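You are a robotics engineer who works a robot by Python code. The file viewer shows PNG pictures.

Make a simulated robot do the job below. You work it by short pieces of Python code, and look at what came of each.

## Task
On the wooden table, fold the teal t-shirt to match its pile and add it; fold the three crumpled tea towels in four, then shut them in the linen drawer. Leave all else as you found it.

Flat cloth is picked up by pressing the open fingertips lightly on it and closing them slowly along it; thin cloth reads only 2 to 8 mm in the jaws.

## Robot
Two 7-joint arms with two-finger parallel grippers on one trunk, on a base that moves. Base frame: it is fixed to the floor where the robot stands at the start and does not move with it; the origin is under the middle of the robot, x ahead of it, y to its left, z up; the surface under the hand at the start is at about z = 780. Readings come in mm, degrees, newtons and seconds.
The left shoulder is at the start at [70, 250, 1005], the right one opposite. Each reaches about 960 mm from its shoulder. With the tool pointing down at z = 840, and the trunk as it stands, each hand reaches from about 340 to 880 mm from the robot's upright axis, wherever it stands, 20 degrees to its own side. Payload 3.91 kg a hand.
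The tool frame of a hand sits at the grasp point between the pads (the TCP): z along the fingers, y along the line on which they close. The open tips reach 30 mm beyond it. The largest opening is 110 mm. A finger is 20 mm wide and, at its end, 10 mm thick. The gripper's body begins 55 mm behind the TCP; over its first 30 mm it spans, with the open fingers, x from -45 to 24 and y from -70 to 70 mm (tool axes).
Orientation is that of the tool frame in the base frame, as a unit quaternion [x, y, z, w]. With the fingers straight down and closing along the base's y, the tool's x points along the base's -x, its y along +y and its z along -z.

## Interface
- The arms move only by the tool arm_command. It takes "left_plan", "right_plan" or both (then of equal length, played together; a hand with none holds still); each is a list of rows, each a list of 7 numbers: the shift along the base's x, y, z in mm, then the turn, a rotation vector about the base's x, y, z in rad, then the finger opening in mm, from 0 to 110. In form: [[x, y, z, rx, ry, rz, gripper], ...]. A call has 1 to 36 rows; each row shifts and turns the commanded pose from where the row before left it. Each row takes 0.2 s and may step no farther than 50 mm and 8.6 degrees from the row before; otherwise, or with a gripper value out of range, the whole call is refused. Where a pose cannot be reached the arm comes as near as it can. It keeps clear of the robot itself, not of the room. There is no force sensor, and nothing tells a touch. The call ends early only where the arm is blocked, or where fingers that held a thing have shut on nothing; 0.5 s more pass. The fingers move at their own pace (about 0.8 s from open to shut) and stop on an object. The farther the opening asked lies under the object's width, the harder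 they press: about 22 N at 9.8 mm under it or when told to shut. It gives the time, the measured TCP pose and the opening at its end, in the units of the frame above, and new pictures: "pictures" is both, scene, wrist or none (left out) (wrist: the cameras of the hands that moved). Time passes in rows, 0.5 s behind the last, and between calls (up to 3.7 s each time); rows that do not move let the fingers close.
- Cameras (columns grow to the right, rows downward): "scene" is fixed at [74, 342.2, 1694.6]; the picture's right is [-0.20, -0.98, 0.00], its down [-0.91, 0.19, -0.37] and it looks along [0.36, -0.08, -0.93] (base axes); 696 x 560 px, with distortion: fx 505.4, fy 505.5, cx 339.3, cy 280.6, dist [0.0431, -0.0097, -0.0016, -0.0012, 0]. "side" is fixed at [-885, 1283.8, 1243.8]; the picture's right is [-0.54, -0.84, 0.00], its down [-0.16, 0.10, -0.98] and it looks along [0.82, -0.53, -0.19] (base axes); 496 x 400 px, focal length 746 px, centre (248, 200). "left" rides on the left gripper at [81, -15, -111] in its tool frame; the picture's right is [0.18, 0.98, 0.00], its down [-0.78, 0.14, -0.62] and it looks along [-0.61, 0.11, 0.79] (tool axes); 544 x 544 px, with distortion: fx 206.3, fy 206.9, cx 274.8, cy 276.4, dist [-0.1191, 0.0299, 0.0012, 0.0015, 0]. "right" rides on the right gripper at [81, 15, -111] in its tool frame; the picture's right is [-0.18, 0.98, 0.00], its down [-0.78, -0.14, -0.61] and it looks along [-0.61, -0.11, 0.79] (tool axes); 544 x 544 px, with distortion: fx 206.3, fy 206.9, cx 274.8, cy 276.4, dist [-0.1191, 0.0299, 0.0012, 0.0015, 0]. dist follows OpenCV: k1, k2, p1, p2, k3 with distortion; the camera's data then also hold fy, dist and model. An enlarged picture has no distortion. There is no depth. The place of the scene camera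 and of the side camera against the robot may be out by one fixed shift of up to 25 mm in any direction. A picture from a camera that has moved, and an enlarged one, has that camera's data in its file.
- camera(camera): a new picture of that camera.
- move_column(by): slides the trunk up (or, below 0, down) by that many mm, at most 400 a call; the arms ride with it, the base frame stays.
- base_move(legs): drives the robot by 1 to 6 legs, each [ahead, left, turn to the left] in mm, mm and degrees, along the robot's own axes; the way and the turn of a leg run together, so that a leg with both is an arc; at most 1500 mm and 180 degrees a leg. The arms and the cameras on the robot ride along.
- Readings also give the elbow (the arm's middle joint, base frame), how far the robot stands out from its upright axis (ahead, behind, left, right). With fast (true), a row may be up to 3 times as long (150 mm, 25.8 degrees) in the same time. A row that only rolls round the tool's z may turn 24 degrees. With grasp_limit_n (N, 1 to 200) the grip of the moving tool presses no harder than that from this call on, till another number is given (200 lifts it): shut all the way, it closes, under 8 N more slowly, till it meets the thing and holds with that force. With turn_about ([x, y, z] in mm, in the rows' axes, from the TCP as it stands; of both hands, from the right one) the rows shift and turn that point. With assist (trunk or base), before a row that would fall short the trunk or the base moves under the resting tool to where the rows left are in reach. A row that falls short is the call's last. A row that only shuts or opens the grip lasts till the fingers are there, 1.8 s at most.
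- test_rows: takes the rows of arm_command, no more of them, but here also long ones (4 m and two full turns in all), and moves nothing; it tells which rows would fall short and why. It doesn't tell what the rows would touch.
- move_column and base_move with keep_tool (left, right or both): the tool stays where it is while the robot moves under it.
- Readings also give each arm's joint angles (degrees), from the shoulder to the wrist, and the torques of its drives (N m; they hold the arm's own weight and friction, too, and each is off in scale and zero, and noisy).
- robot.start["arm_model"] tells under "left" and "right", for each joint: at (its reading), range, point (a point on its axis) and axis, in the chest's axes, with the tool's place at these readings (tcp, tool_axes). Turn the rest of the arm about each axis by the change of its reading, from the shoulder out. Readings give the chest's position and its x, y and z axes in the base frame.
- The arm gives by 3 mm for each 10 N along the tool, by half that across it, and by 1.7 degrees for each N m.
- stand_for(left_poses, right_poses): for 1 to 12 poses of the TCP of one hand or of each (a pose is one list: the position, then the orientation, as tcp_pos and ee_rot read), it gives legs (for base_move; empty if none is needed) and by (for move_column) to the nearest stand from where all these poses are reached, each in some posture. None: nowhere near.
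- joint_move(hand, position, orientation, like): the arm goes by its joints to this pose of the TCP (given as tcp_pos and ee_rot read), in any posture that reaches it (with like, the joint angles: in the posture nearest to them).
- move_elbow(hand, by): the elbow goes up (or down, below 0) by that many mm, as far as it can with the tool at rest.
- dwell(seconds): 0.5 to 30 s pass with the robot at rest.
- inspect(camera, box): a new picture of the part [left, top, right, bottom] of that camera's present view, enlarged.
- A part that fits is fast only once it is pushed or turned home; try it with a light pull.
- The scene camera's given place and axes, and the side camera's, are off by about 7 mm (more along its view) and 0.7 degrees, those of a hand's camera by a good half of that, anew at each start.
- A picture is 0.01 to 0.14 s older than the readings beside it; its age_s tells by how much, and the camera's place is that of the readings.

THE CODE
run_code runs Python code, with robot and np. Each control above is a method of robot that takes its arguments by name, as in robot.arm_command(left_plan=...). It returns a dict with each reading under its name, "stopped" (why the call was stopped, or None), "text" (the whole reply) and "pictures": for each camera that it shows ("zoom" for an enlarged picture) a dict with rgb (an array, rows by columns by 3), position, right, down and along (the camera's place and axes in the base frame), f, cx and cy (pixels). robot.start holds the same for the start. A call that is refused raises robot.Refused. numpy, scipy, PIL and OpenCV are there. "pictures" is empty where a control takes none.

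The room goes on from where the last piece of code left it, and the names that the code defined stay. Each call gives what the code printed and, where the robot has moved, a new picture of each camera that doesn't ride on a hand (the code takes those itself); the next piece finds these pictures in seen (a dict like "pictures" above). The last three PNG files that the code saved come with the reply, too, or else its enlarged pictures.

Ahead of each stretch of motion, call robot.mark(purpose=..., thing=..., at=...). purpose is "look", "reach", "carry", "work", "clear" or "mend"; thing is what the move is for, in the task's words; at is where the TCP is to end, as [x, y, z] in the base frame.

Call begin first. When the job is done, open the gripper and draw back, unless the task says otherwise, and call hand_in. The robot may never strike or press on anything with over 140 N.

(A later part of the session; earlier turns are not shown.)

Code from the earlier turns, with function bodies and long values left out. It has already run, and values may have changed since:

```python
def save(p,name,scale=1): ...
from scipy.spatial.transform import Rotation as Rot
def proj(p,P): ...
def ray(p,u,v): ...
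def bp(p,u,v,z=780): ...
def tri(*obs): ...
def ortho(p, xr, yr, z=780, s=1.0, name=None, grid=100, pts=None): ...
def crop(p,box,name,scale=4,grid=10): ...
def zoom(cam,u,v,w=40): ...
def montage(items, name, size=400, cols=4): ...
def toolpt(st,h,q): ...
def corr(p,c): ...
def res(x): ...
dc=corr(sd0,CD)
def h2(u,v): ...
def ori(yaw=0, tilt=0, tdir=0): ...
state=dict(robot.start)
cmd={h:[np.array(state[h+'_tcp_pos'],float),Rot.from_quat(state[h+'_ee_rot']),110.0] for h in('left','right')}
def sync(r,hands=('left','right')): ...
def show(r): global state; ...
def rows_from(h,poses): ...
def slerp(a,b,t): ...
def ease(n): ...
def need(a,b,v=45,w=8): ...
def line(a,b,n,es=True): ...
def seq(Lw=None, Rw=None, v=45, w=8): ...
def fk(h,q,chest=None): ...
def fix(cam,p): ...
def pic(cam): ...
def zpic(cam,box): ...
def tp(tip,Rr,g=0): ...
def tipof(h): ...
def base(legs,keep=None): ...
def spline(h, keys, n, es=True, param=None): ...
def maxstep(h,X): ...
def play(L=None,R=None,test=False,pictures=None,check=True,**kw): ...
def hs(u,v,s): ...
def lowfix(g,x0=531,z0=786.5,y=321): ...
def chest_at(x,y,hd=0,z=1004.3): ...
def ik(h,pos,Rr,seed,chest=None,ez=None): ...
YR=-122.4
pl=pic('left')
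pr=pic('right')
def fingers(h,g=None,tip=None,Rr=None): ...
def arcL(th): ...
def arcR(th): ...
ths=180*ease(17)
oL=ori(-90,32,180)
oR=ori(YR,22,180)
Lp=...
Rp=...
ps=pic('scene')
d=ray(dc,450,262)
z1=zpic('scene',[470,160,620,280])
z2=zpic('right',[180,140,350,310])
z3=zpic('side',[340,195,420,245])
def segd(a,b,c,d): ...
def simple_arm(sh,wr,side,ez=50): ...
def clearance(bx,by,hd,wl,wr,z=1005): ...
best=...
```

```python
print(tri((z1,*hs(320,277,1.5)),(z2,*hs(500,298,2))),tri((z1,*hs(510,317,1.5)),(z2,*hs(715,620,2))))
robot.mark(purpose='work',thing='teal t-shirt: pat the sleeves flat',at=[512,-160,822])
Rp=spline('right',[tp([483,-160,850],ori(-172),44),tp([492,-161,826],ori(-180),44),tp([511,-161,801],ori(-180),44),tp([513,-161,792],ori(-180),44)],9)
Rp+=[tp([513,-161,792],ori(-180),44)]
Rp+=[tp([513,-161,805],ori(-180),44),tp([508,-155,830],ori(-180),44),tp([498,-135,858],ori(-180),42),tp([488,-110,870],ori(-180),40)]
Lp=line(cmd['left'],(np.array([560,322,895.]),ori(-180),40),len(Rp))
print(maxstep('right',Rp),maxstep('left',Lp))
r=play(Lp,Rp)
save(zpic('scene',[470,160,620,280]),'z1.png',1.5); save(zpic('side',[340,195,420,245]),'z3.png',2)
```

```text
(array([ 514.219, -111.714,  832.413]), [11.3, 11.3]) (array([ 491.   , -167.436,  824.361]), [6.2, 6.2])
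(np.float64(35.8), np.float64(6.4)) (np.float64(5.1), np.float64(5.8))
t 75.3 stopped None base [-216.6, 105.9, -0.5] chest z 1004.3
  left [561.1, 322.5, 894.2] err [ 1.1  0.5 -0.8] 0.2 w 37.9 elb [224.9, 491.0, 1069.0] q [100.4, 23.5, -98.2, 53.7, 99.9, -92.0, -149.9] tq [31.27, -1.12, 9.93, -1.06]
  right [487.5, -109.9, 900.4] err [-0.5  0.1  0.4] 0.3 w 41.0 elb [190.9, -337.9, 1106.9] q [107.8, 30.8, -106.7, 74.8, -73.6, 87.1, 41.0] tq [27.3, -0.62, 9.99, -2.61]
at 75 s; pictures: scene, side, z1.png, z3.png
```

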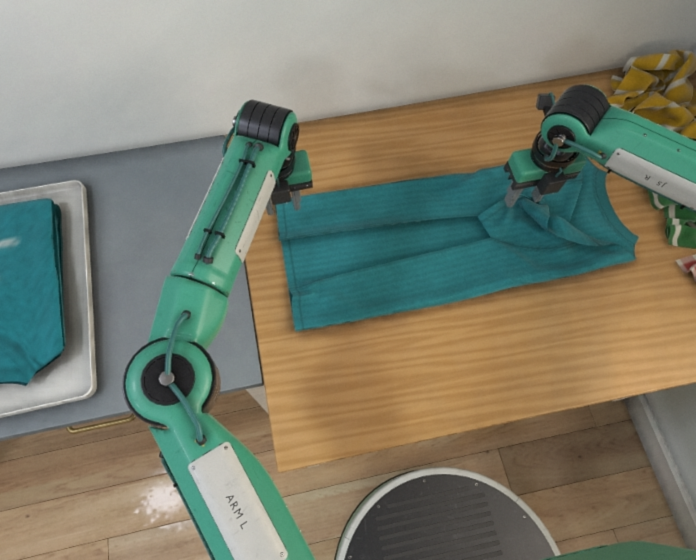

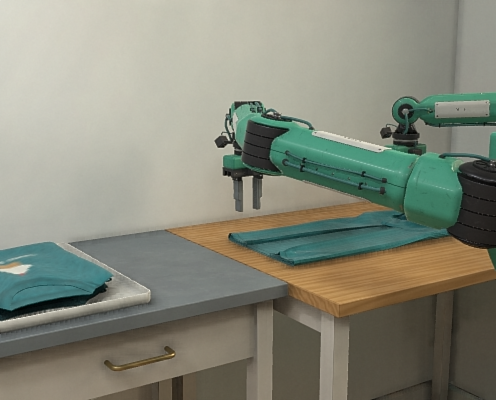

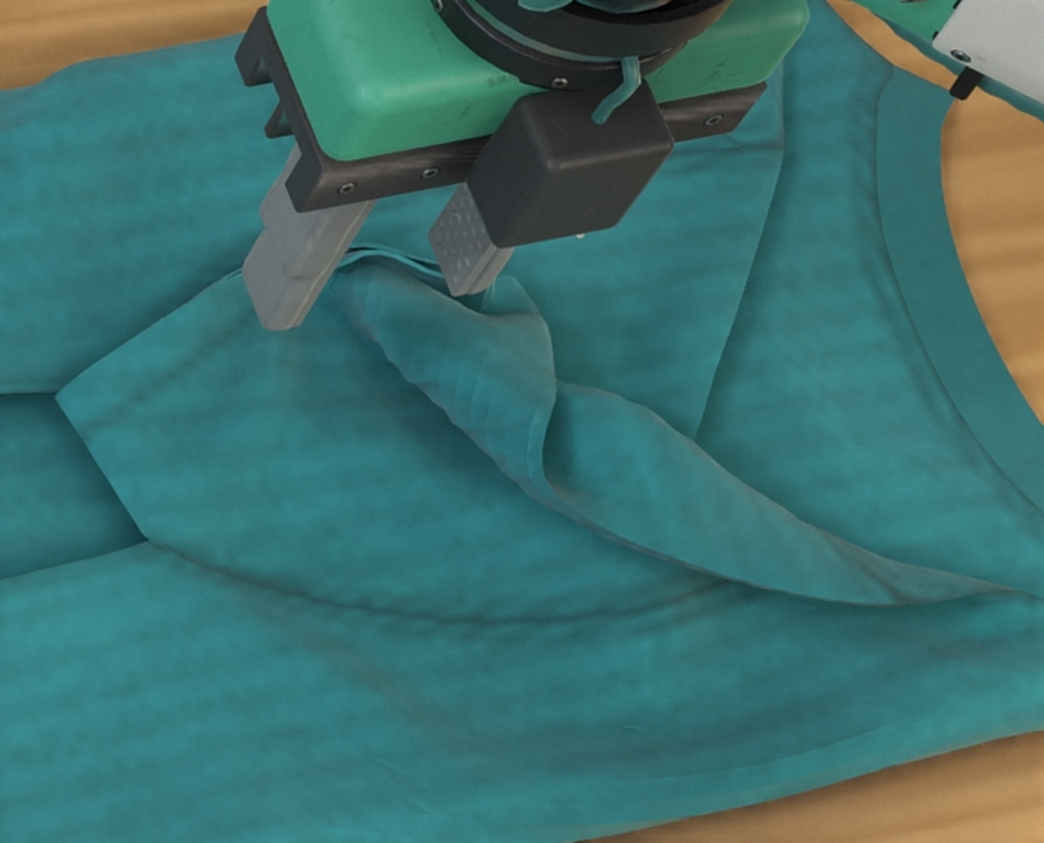

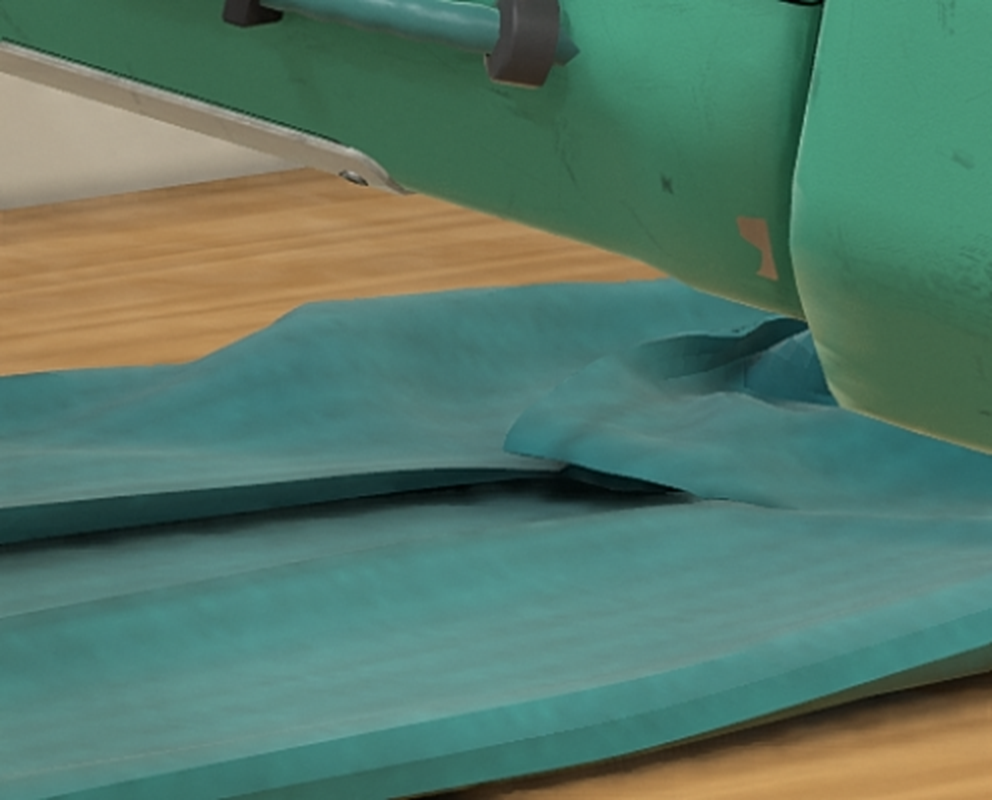

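```python
def leg_to(x,y,hd,frm=None):
    bx,by,bh=state['robot x, y, heading'] if frm is None else frm
    th=np.radians(hd-bh); a=np.radians(bh)+th/2
    d=np.array([x-bx,y-by]); k=1 if abs(th)<1e-4 else (th/2)/np.sin(th/2)
    return [float(k*(d[0]*np.cos(a)+d[1]*np.sin(a))),float(k*(-d[0]*np.sin(a)+d[1]*np.cos(a))),float(hd-bh)]
robot.mark(purpose='reach',thing='teal t-shirt, hem corners',at=[372,325,845])
r=base([leg_to(-55,85,-30)],'both')
sync(r)
Lp=spline('left',[(np.array([607,320,880.]),ori(-180),40),(np.array([607,320,848.]),ori(-180),40)],13,param=[0,3,4])
Rp=spline('right',[(np.array([380,270,890.]),ori(-180),40),(np.array([372,328,848.]),ori(-180),40)],13)
r=play(Lp,Rp)
pl=pic('left');pr=pic('right')
ortho(pl,(530,690),(250,410),z=788,name='o1.png',s=4,grid=20,pts=fingers('left'))
ortho(pr,(290,450),(250,410),z=790,name='o2.png',s=4,grid=20,pts=fingers('right'))
```

```text
t 80.1 stopped None base [-52.9, 80.9, -30.4] chest z 1003.8
  left [563.5, 315.2, 893.9] err [ 3.5 -6.8 -1.1] 0.8 w 37.9 elb [341.1, 604.1, 1003.9] q [109.8, 92.1, -96.0, 117.0, 95.8, -102.1, -124.6] tq [10.73, -7.53, 10.44, -0.62]
  right [485.2, -115.9, 900.7] err [-2.8 -5.9  0.7] 0.8 w 41.0 elb [208.9, -366.2, 1121.9] q [107.5, 3.2, -99.5, 81.3, -71.3, 84.5, 46.1] tq [25.93, 3.54, 9.36, -3.09]
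Traceback (most recent call last):
  File "code41", line 12, in <module>
    r=play(Lp,Rp)
  File "code19", line 13, in play
    if 'every row is in reach' not in r['text']: raise RuntimeError(r['text'])
                                                 ^^^^^^^^^^^^^^^^^^^^^^^^^^^^^
RuntimeError: right hand would fall short: row 8, 9, 10, 11, 12, 13 (row 8: the arm would meet the robot's body; short by 35.0 mm and 0.0 degrees; no clear posture reaches the last pose from here; it does with the base 0.0 mm ahead and 200.0 to the left; with assist the robot looks for a place from which the rows are in reach)
at 80 s; pictures: scene, side
```

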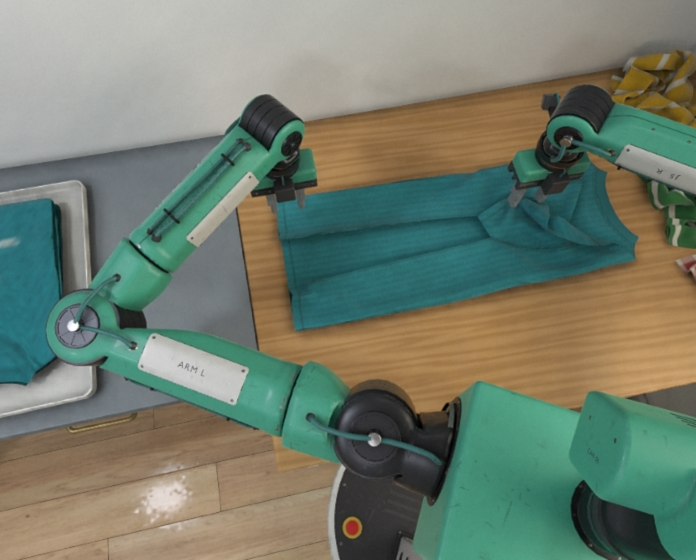

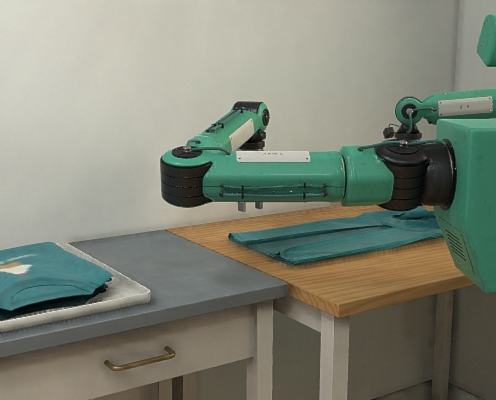

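```python
def inward(bx,by,hd,e,side,z=1005):
    Rz=Rot.from_euler('z',hd,degrees=True); s=np.array([bx,by,z])+Rz.apply([74,250*side,0]); d=Rz.inv().apply(e-s)
    return -np.degrees(np.arcsin(side*d[1]/400))
def okstand(bx,by,hd,wl,wr):
    cc,el,er=clearance(bx,by,hd,np.array(wl,float),np.array(wr,float))
    if cc<0: return None
    return round(cc),round(inward(bx,by,hd,el,1)),round(inward(bx,by,hd,er,-1)),er.round()
for y in(-116,50,100,150): print(y,okstand(-53,81,-30.4,[607,320,1070],[420,y,1070]))
res_=[]
for bx in range(-220,-39,20):
  for by in range(100,460,20):
    for hd in(-30,-20,-10,0):
        if np.hypot(bx-135,by-400)<335: continue
        k=okstand(bx,by,hd,[607,315,1005],[372,322,1005])
        if k and k[0]>150 and k[2]<8: res_.append((round(np.hypot(bx+53,by-81)+3*abs(hd+30)),bx,by,hd,k[:3]))
print(sorted(res_)[:12])
print(robot.stand_for(left_poses=[[607,320,810]+ori(-180).as_quat().tolist()],right_poses=[[372,328,812]+ori(-180).as_quat().tolist()])['text'])
```

```text
-116 (470, -82, -8, array([ 197., -417., 1055.]))
50 (328, -82, 13, array([ 263., -290., 1055.]))
100 (289, -82, 20, array([ 274., -245., 1055.]))
150 (253, -82, 26, array([ 280., -198., 1055.]))
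[(182, -100, 160, 0, (159, -24, 6)), (210, -120, 180, 0, (153, -19, 3)), (279, -180, 260, -10, (152, -20, 6)), (296, -180, 280, -10, (154, -17, 3)), (345, -200, 360, -20, (167, -22, 7)), (363, -200, 380, -20, (168, -19, 4)), (372, -220, 380, -20, (154, -16, 6)), (381, -200, 400, -20, (167, -16, 2)), (390, -220, 400, -20, (153, -13, 4)), (399, -200, 420, -20, (166, -13, -1)), (418, -200, 440, -20, (164, -10, -3))]
legs: [[0.0, 0.0, 30.0]]
by: 0.0
at 80 s; pictures: scene, side
```

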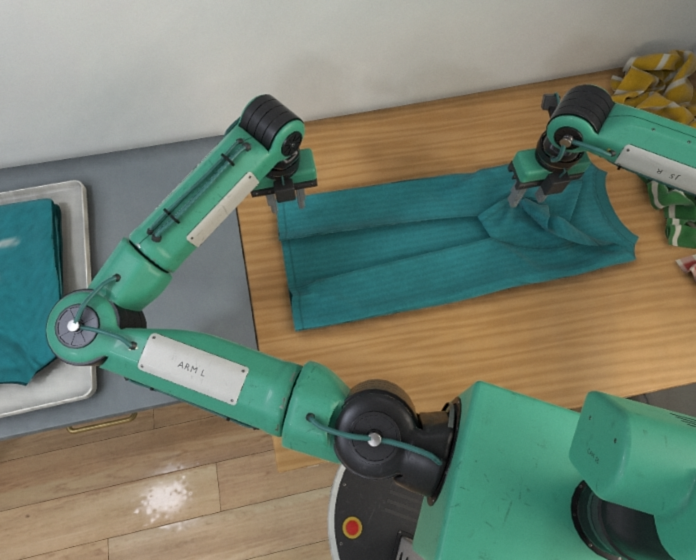

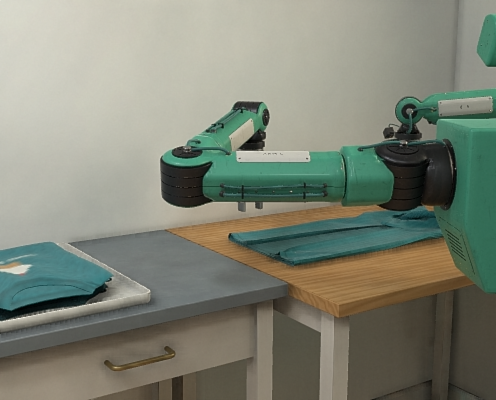

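```python
robot.mark(purpose='reach',thing='teal t-shirt, hem corners',at=[372,328,848])
r=base([leg_to(-60,115,0)],'both')
sync(r)
Lp=spline('left',[(np.array([607,320,880.]),ori(-180),40),(np.array([607,320,848.]),ori(-180),40)],13,param=[0,3,4])
Rp=spline('right',[(np.array([380,270,890.]),ori(-180),40),(np.array([372,328,848.]),ori(-180),40)],13)
r=play(Lp,Rp)
pl=pic('left');pr=pic('right')
ortho(pl,(530,690),(250,410),z=788,name='o1.png',s=4,grid=20,pts=fingers('left'))
ortho(pr,(290,450),(250,410),z=790,name='o2.png',s=4,grid=20,pts=fingers('right'))
```

```text
t 84.8 stopped None base [-63.2, 117.5, -0.4] chest z 1003.6
  left [563.8, 313.4, 894.4] err [ 0.3 -1.8  0.5] 0.4 w 37.9 elb [325.9, 602.1, 1071.2] q [102.4, 39.1, -95.4, 93.2, 99.7, -91.7, -126.9] tq [27.09, -1.35, 11.99, -1.2]
  right [485.6, -117.4, 900.2] err [ 0.4 -1.5 -0.5] 0.4 w 41.0 elb [267.9, -419.9, 1113.1] q [113.9, 48.2, -107.0, 108.9, -74.7, 85.9, 58.3] tq [20.56, -3.05, 10.31, -2.32]
t 88.5 stopped None base [-63.2, 117.5, -0.4] chest z 1004.1
  left [606.8, 320.6, 848.0] err [-0.2  0.6  0. ] 0.3 w 37.9 elb [342.9, 582.9, 1049.9] q [98.2, 35.8, -97.1, 84.7, 96.6, -88.5, -131.3] tq [28.14, -1.27, 11.38, -1.03]
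  right [371.0, 328.1, 847.9] err [-1.   0.1 -0.1] 0.2 w 41.0 elb [378.9, -34.9, 1121.0] q [108.0, -11.7, -101.3, 87.3, -71.2, 76.5, 94.8] tq [21.91, 4.53, 9.06, -3.27]
at 89 s; pictures: scene, side, o1.png, o2.png
```

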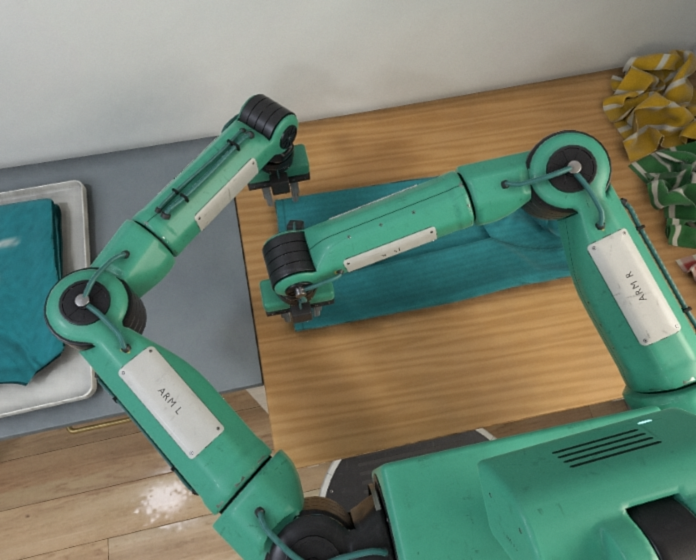

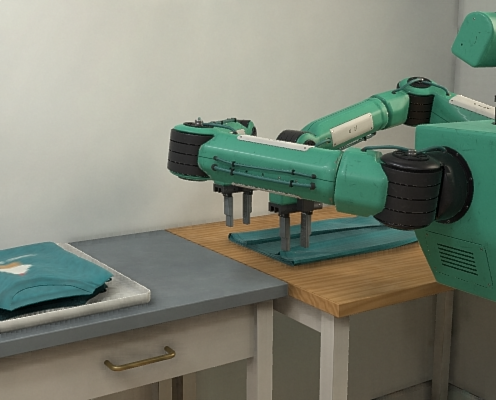

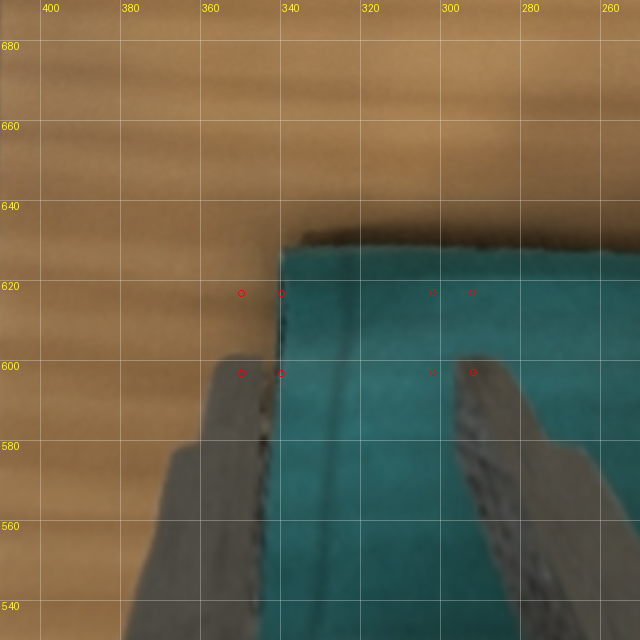

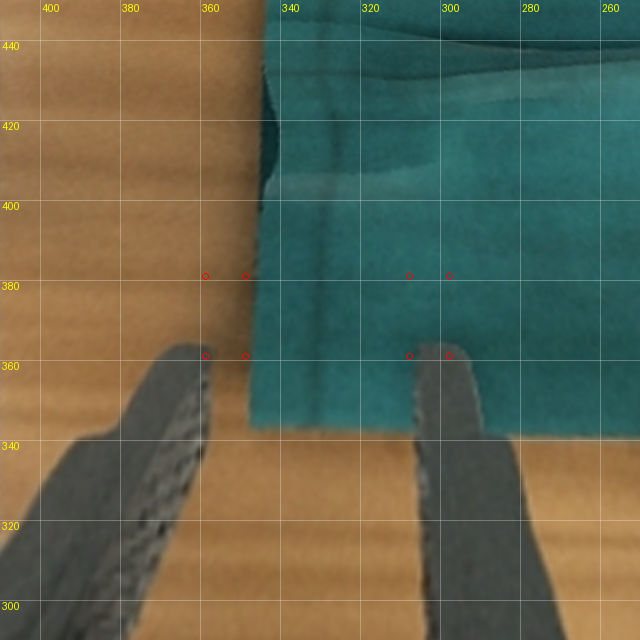

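```python
o=ori(-180,7,270)
tL=np.array([601,327.5,778.5]); tR=np.array([374,333.5,781.5])
Lp=[tp(tL+[1,0,24],ori(-180,4,270),34),tp(tL+[0,0,8],o,34),tp(tL,o,34),tp(tL,o,34)]
Rp=[tp(tR+[0,0,22],ori(-180,4,270),34),tp(tR+[0,0,8],o,34),tp(tR,o,34),tp(tR,o,34)]
robot.mark(purpose='reach',thing='teal t-shirt, hem corners',at=Rp[-1][0].tolist())
r=play(Lp,Rp)
eL=r['left_tcp_pos'][2]-Lp[-1][0][2]; eR=r['right_tcp_pos'][2]-Rp[-1][0][2]
if 1.2<eL<8 and 1.2<eR<8:
    gs=[27,20,13,0,0]
    Lp=[tp(tL+[0,-(34-g)*0.42,0],o,g) for g in gs]; Rp=[tp(tR+[0,-(34-g)*0.42,0],o,g) for g in gs]
    robot.mark(purpose='work',thing='teal t-shirt: pinch the hem',at=Rp[-1][0].tolist())
    r=play(Lp,Rp)
save(zpic('right',[190,170,360,330]),'r.png',1.5); save(zpic('left',[190,170,360,330]),'l.png',1.5); save(zpic('side',[215,205,320,280]),'z1.png',2)
```

```text
t 89.6 stopped None base [-63.2, 117.5, -0.4] chest z 1004.4
  left [600.9, 331.7, 810.8] err [-0.1  0.5  2.5] 0.4 w 33.6 elb [328.1, 606.9, 1020.0] q [93.1, 40.1, -95.1, 86.8, 96.8, -81.9, -133.7] tq [23.6, -0.71, 8.35, 0.13]
  right [373.5, 337.3, 815.2] err [-0.5  0.1  3.9] 0.4 w 33.6 elb [372.0, 1.1, 1104.1] q [106.1, -17.1, -105.0, 81.2, -70.9, 80.1, 93.5] tq [17.28, 2.02, 5.69, -1.75]
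t 91.0 stopped None base [-63.2, 117.5, -0.4] chest z 1004.1
  left [600.1, 319.0, 811.3] err [-0.9  2.1  3. ] 0.5 w 5.5 elb [333.0, 601.9, 1019.0] q [92.8, 39.1, -94.6, 86.9, 96.9, -81.6, -132.6] tq [23.26, -1.76, 8.92, -0.09]
  right [373.3, 324.2, 815.5] err [-0.7  1.3  4.2] 0.3 w 4.6 elb [375.1, -9.9, 1107.9] q [106.5, -15.4, -105.2, 83.5, -70.9, 80.2, 94.0] tq [17.38, 3.9, 5.48, -2.34]
at 91 s; pictures: scene, side, r.png, l.png, z1.png
```

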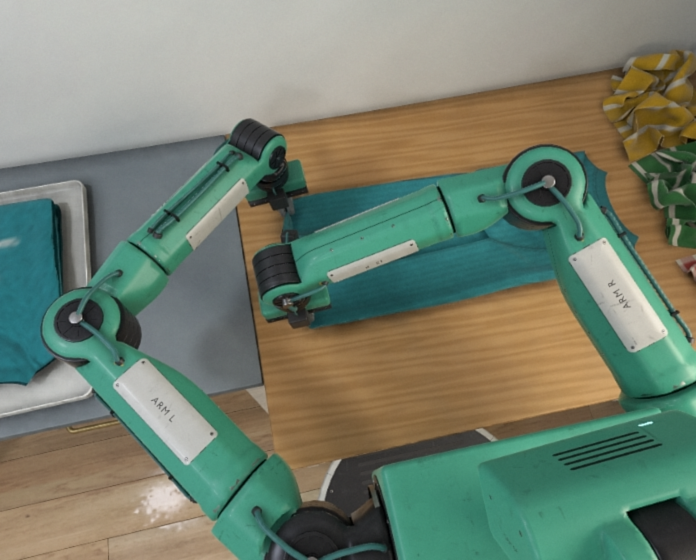

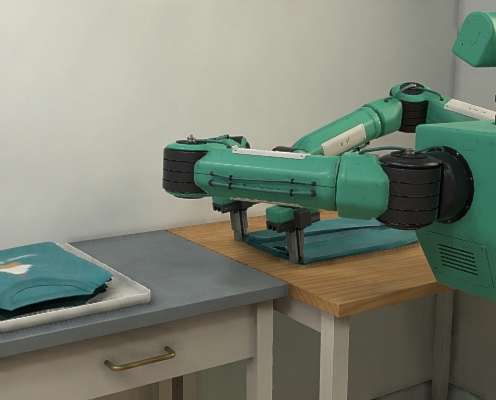

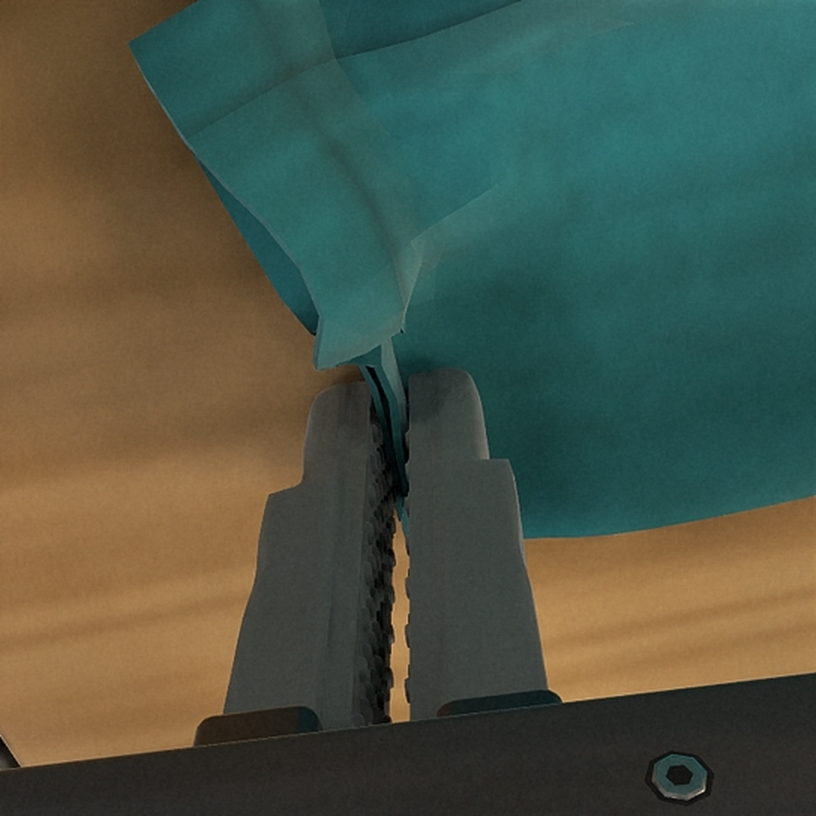

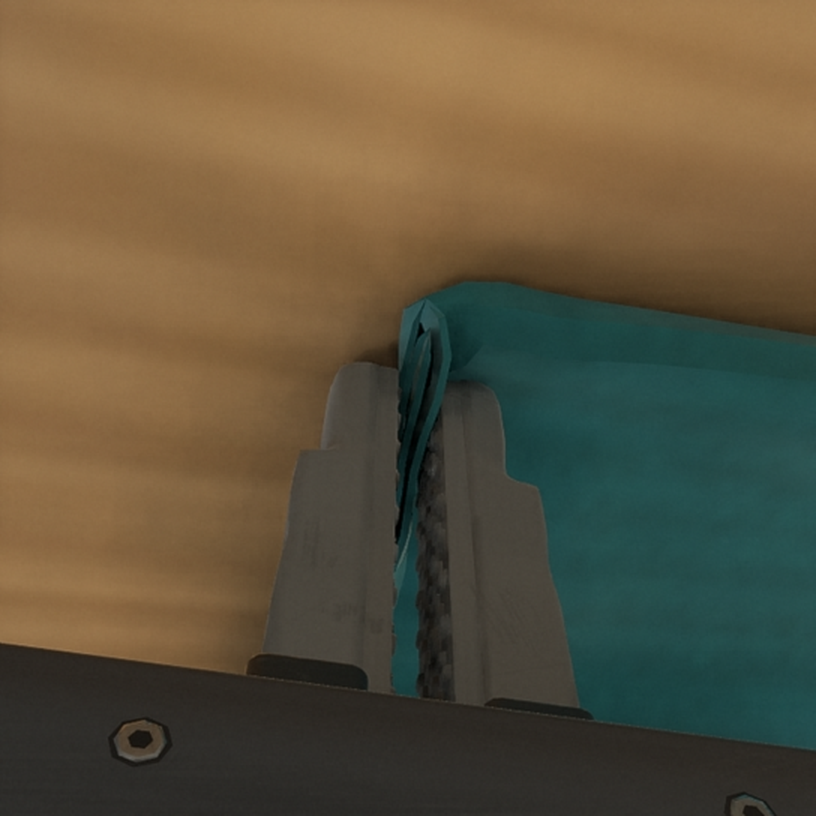

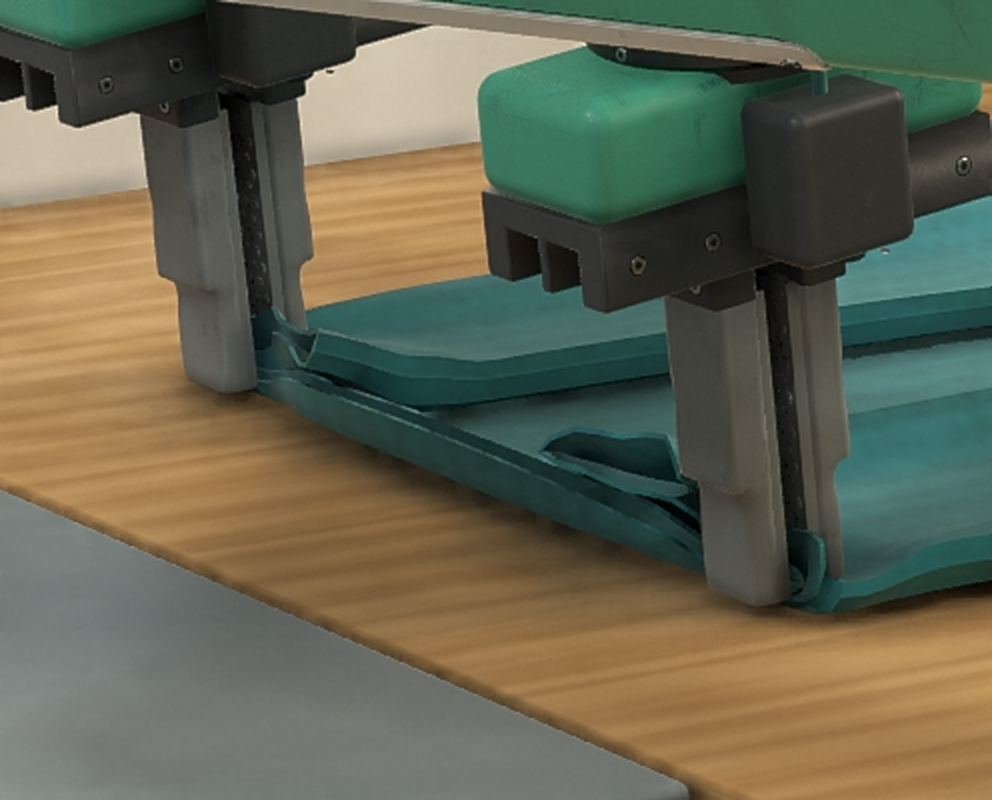

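```python
def hem(th,x0,x1,z0,y0):
    s=th/180; t=-7+27*s**2
    return tp([x0+(x1-x0)*s,(y0-258)/2+(y0+258)/2*np.cos(np.radians(th)),z0+22*s+185*np.sin(np.radians(th))],ori(-180,t,90))
ths=88*ease(12)
Lp=[hem(t,601,595,782,313) for t in ths]; Rp=[hem(t,374,370,785,319) for t in ths]
print(maxstep('left',Lp))
robot.mark(purpose='work',thing='teal t-shirt: fold it in half',at=Rp[-1][0].tolist())
r=play(Lp,Rp)
r=base([leg_to(-45,80,-32)],'both')
save(zpic('side',[215,120,480,290]),'z1.png',2)
```

```text
(np.float64(40.2), np.float64(1.1))
t 94.0 stopped None base [-63.2, 117.5, -0.4] chest z 1003.3
  left [597.1, 37.8, 1007.5] err [-1.   0.  -0.1] 0.2 w 5.0 elb [387.1, 342.0, 1135.8] q [109.4, -0.4, -91.3, 57.2, 107.1, -98.6, -121.2] tq [30.21, 1.62, 9.71, -2.28]
  right [370.5, 40.2, 1011.3] err [-1.5 -0.7  0.7] 0.2 w 4.6 elb [312.0, -321.9, 1186.1] q [121.2, 30.8, -92.2, 115.4, -60.2, 91.8, 84.2] tq [18.84, 0.48, 8.62, -4.73]
t 99.1 stopped None base [-43.8, 79.3, -31.4] chest z 1003.7
  left [597.7, 42.1, 1007.6] err [-0.4  4.3 -0. ] 0.4 w 5.0 elb [508.0, 393.0, 1110.8] q [114.7, 52.5, -93.9, 99.0, 107.5, -102.5, -100.4] tq [21.96, -4.87, 10.86, -2.13]
  right [371.9, 43.3, 1011.1] err [-0.1  2.4  0.5] 0.3 w 4.6 elb [216.1, -293.2, 1199.0] q [119.4, -6.9, -85.9, 92.2, -61.2, 89.7, 68.3] tq [19.72, 6.75, 9.76, -4.58]
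at 99 s; pictures: scene, side, z1.png
```

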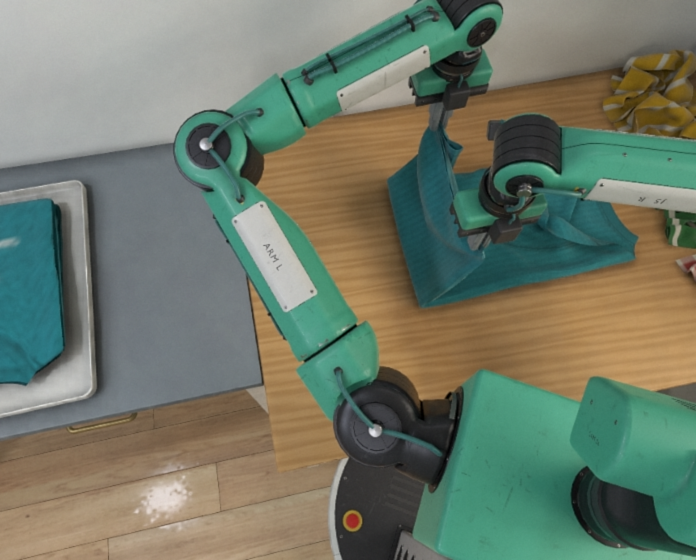

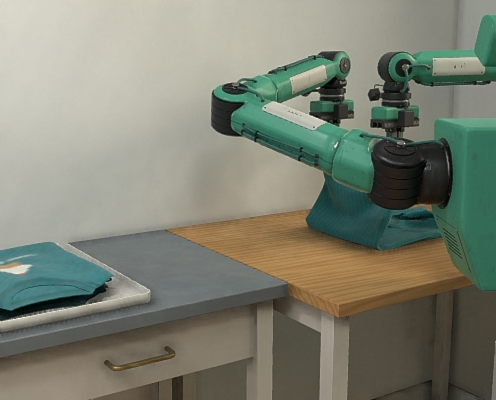

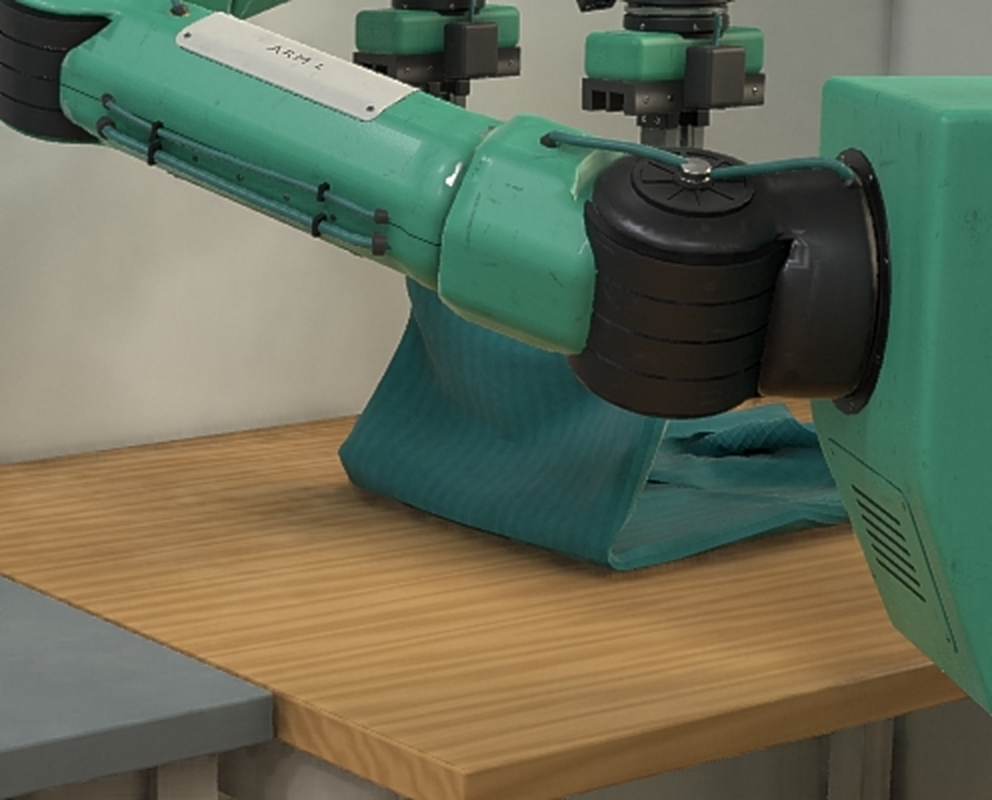

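```python
ths=88+(150-88)*ease(9)
Lp=[hem(t,601,595,782,313) for t in ths]; Rp=[hem(t,374,370,785,319) for t in ths]
robot.mark(purpose='work',thing='teal t-shirt: fold it in half',at=Rp[-1][0].tolist())
r=play(Lp,Rp)
ps=pic('scene'); ortho(ps,(250,750),(-450,250),z=790,name='o1.png',s=1.7,grid=50)
save(pic('left'),'l.png',1.5); save(pic('right'),'r.png',1.5)
```

```text
t 101.4 stopped None base [-43.8, 79.3, -31.3] chest z 1004.7
  left [594.3, -221.9, 921.9] err [-1.7  4.  -0.3] 0.5 w 5.0 elb [505.1, 102.1, 1098.3] q [104.1, 10.7, -99.4, 60.0, 103.1, -102.8, -100.2] tq [32.31, -0.18, 9.68, -2.02]
  right [369.4, -224.1, 925.5] err [-1.3  1.4  0.3] 0.4 w 4.3 elb [91.0, -506.9, 1087.9] q [103.4, 29.6, -89.8, 105.6, -68.9, 85.2, 44.6] tq [23.91, -0.31, 10.34, -1.82]
at 103 s; pictures: scene, side, o1.png, l.png, r.png
```

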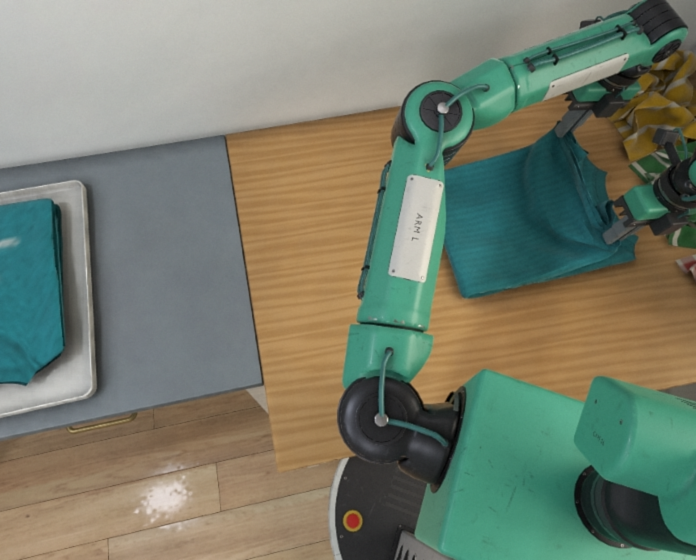

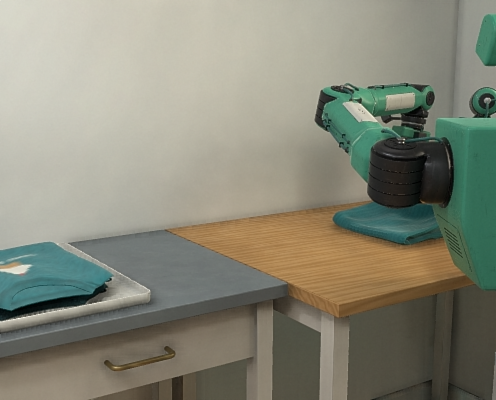

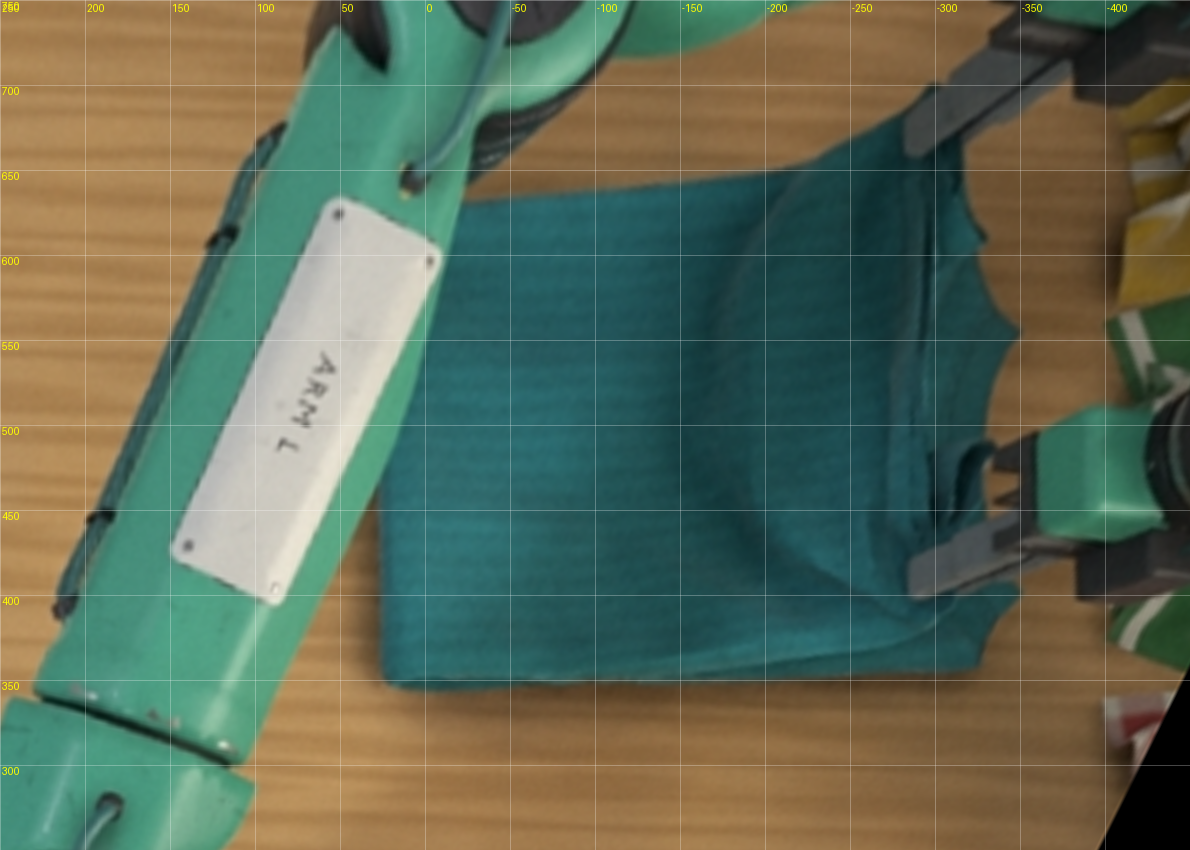

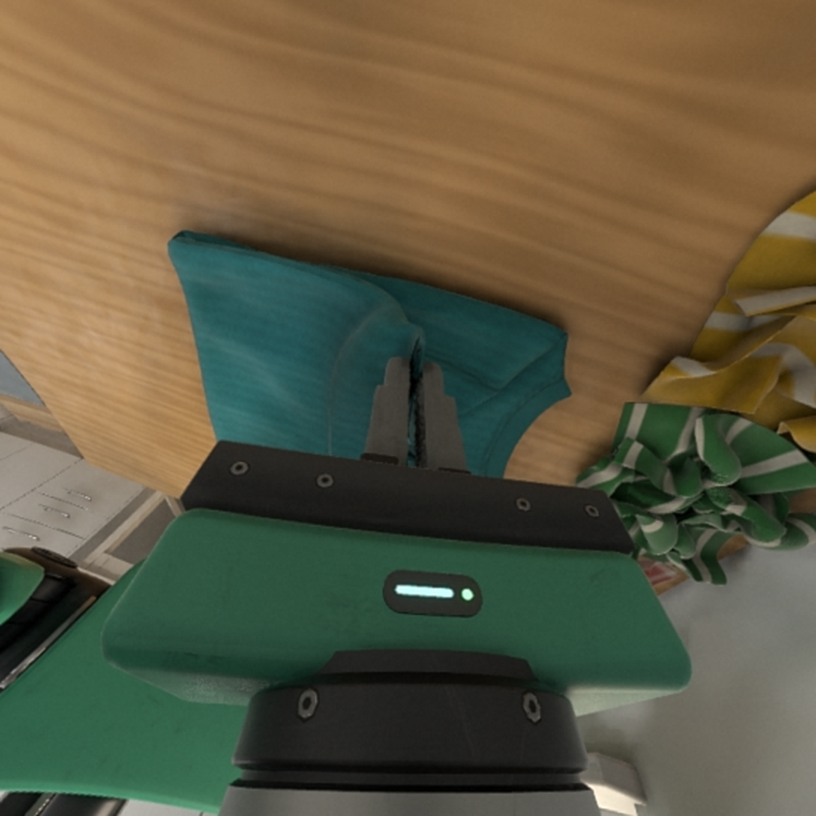

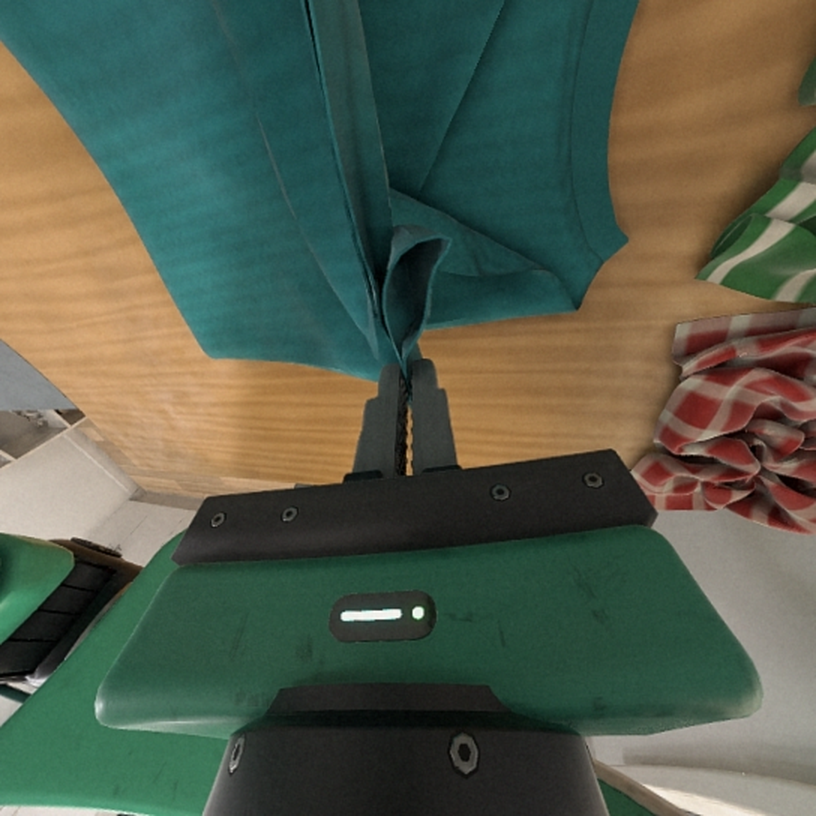

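```python
o=ori(-180,22,90)
Lp=spline('left',[tp([596,-258,848],ori(-180,17,90)),tp([597,-275,806],o)],6)
Rp=spline('right',[tp([372,-255,850],ori(-180,17,90)),tp([373,-268,808],o)],6)
robot.mark(purpose='work',thing='teal t-shirt: fold it in half',at=Rp[-1][0].tolist())
r=play(Lp,Rp)
ps=pic('scene'); ortho(ps,(250,750),(-450,250),z=795,name='o1.png',s=1.7,grid=50)
save(pic('left'),'l.png',1.5); save(zpic('left',[0,250,170,420]),'r.png',2)
```

```text
t 105.2 stopped None base [-43.8, 79.3, -31.4] chest z 1004.3
  left [595.5, -283.4, 833.9] err [-1.5  2.8  0.1] 0.3 w 5.3 elb [444.2, -11.9, 1031.9] q [94.7, -7.9, -104.1, 31.3, 96.8, -106.8, -111.3] tq [32.42, -0.05, 5.53, -1.93]
  right [372.1, -277.3, 836.5] err [-0.9  1.9  0.7] 0.3 w 4.3 elb [52.0, -535.9, 1018.0] q [92.4, 37.2, -91.5, 102.7, -69.8, 77.6, 31.8] tq [23.51, 0.61, 10.17, 0.27]
at 106 s; pictures: scene, side, o1.png, l.png, r.png
```

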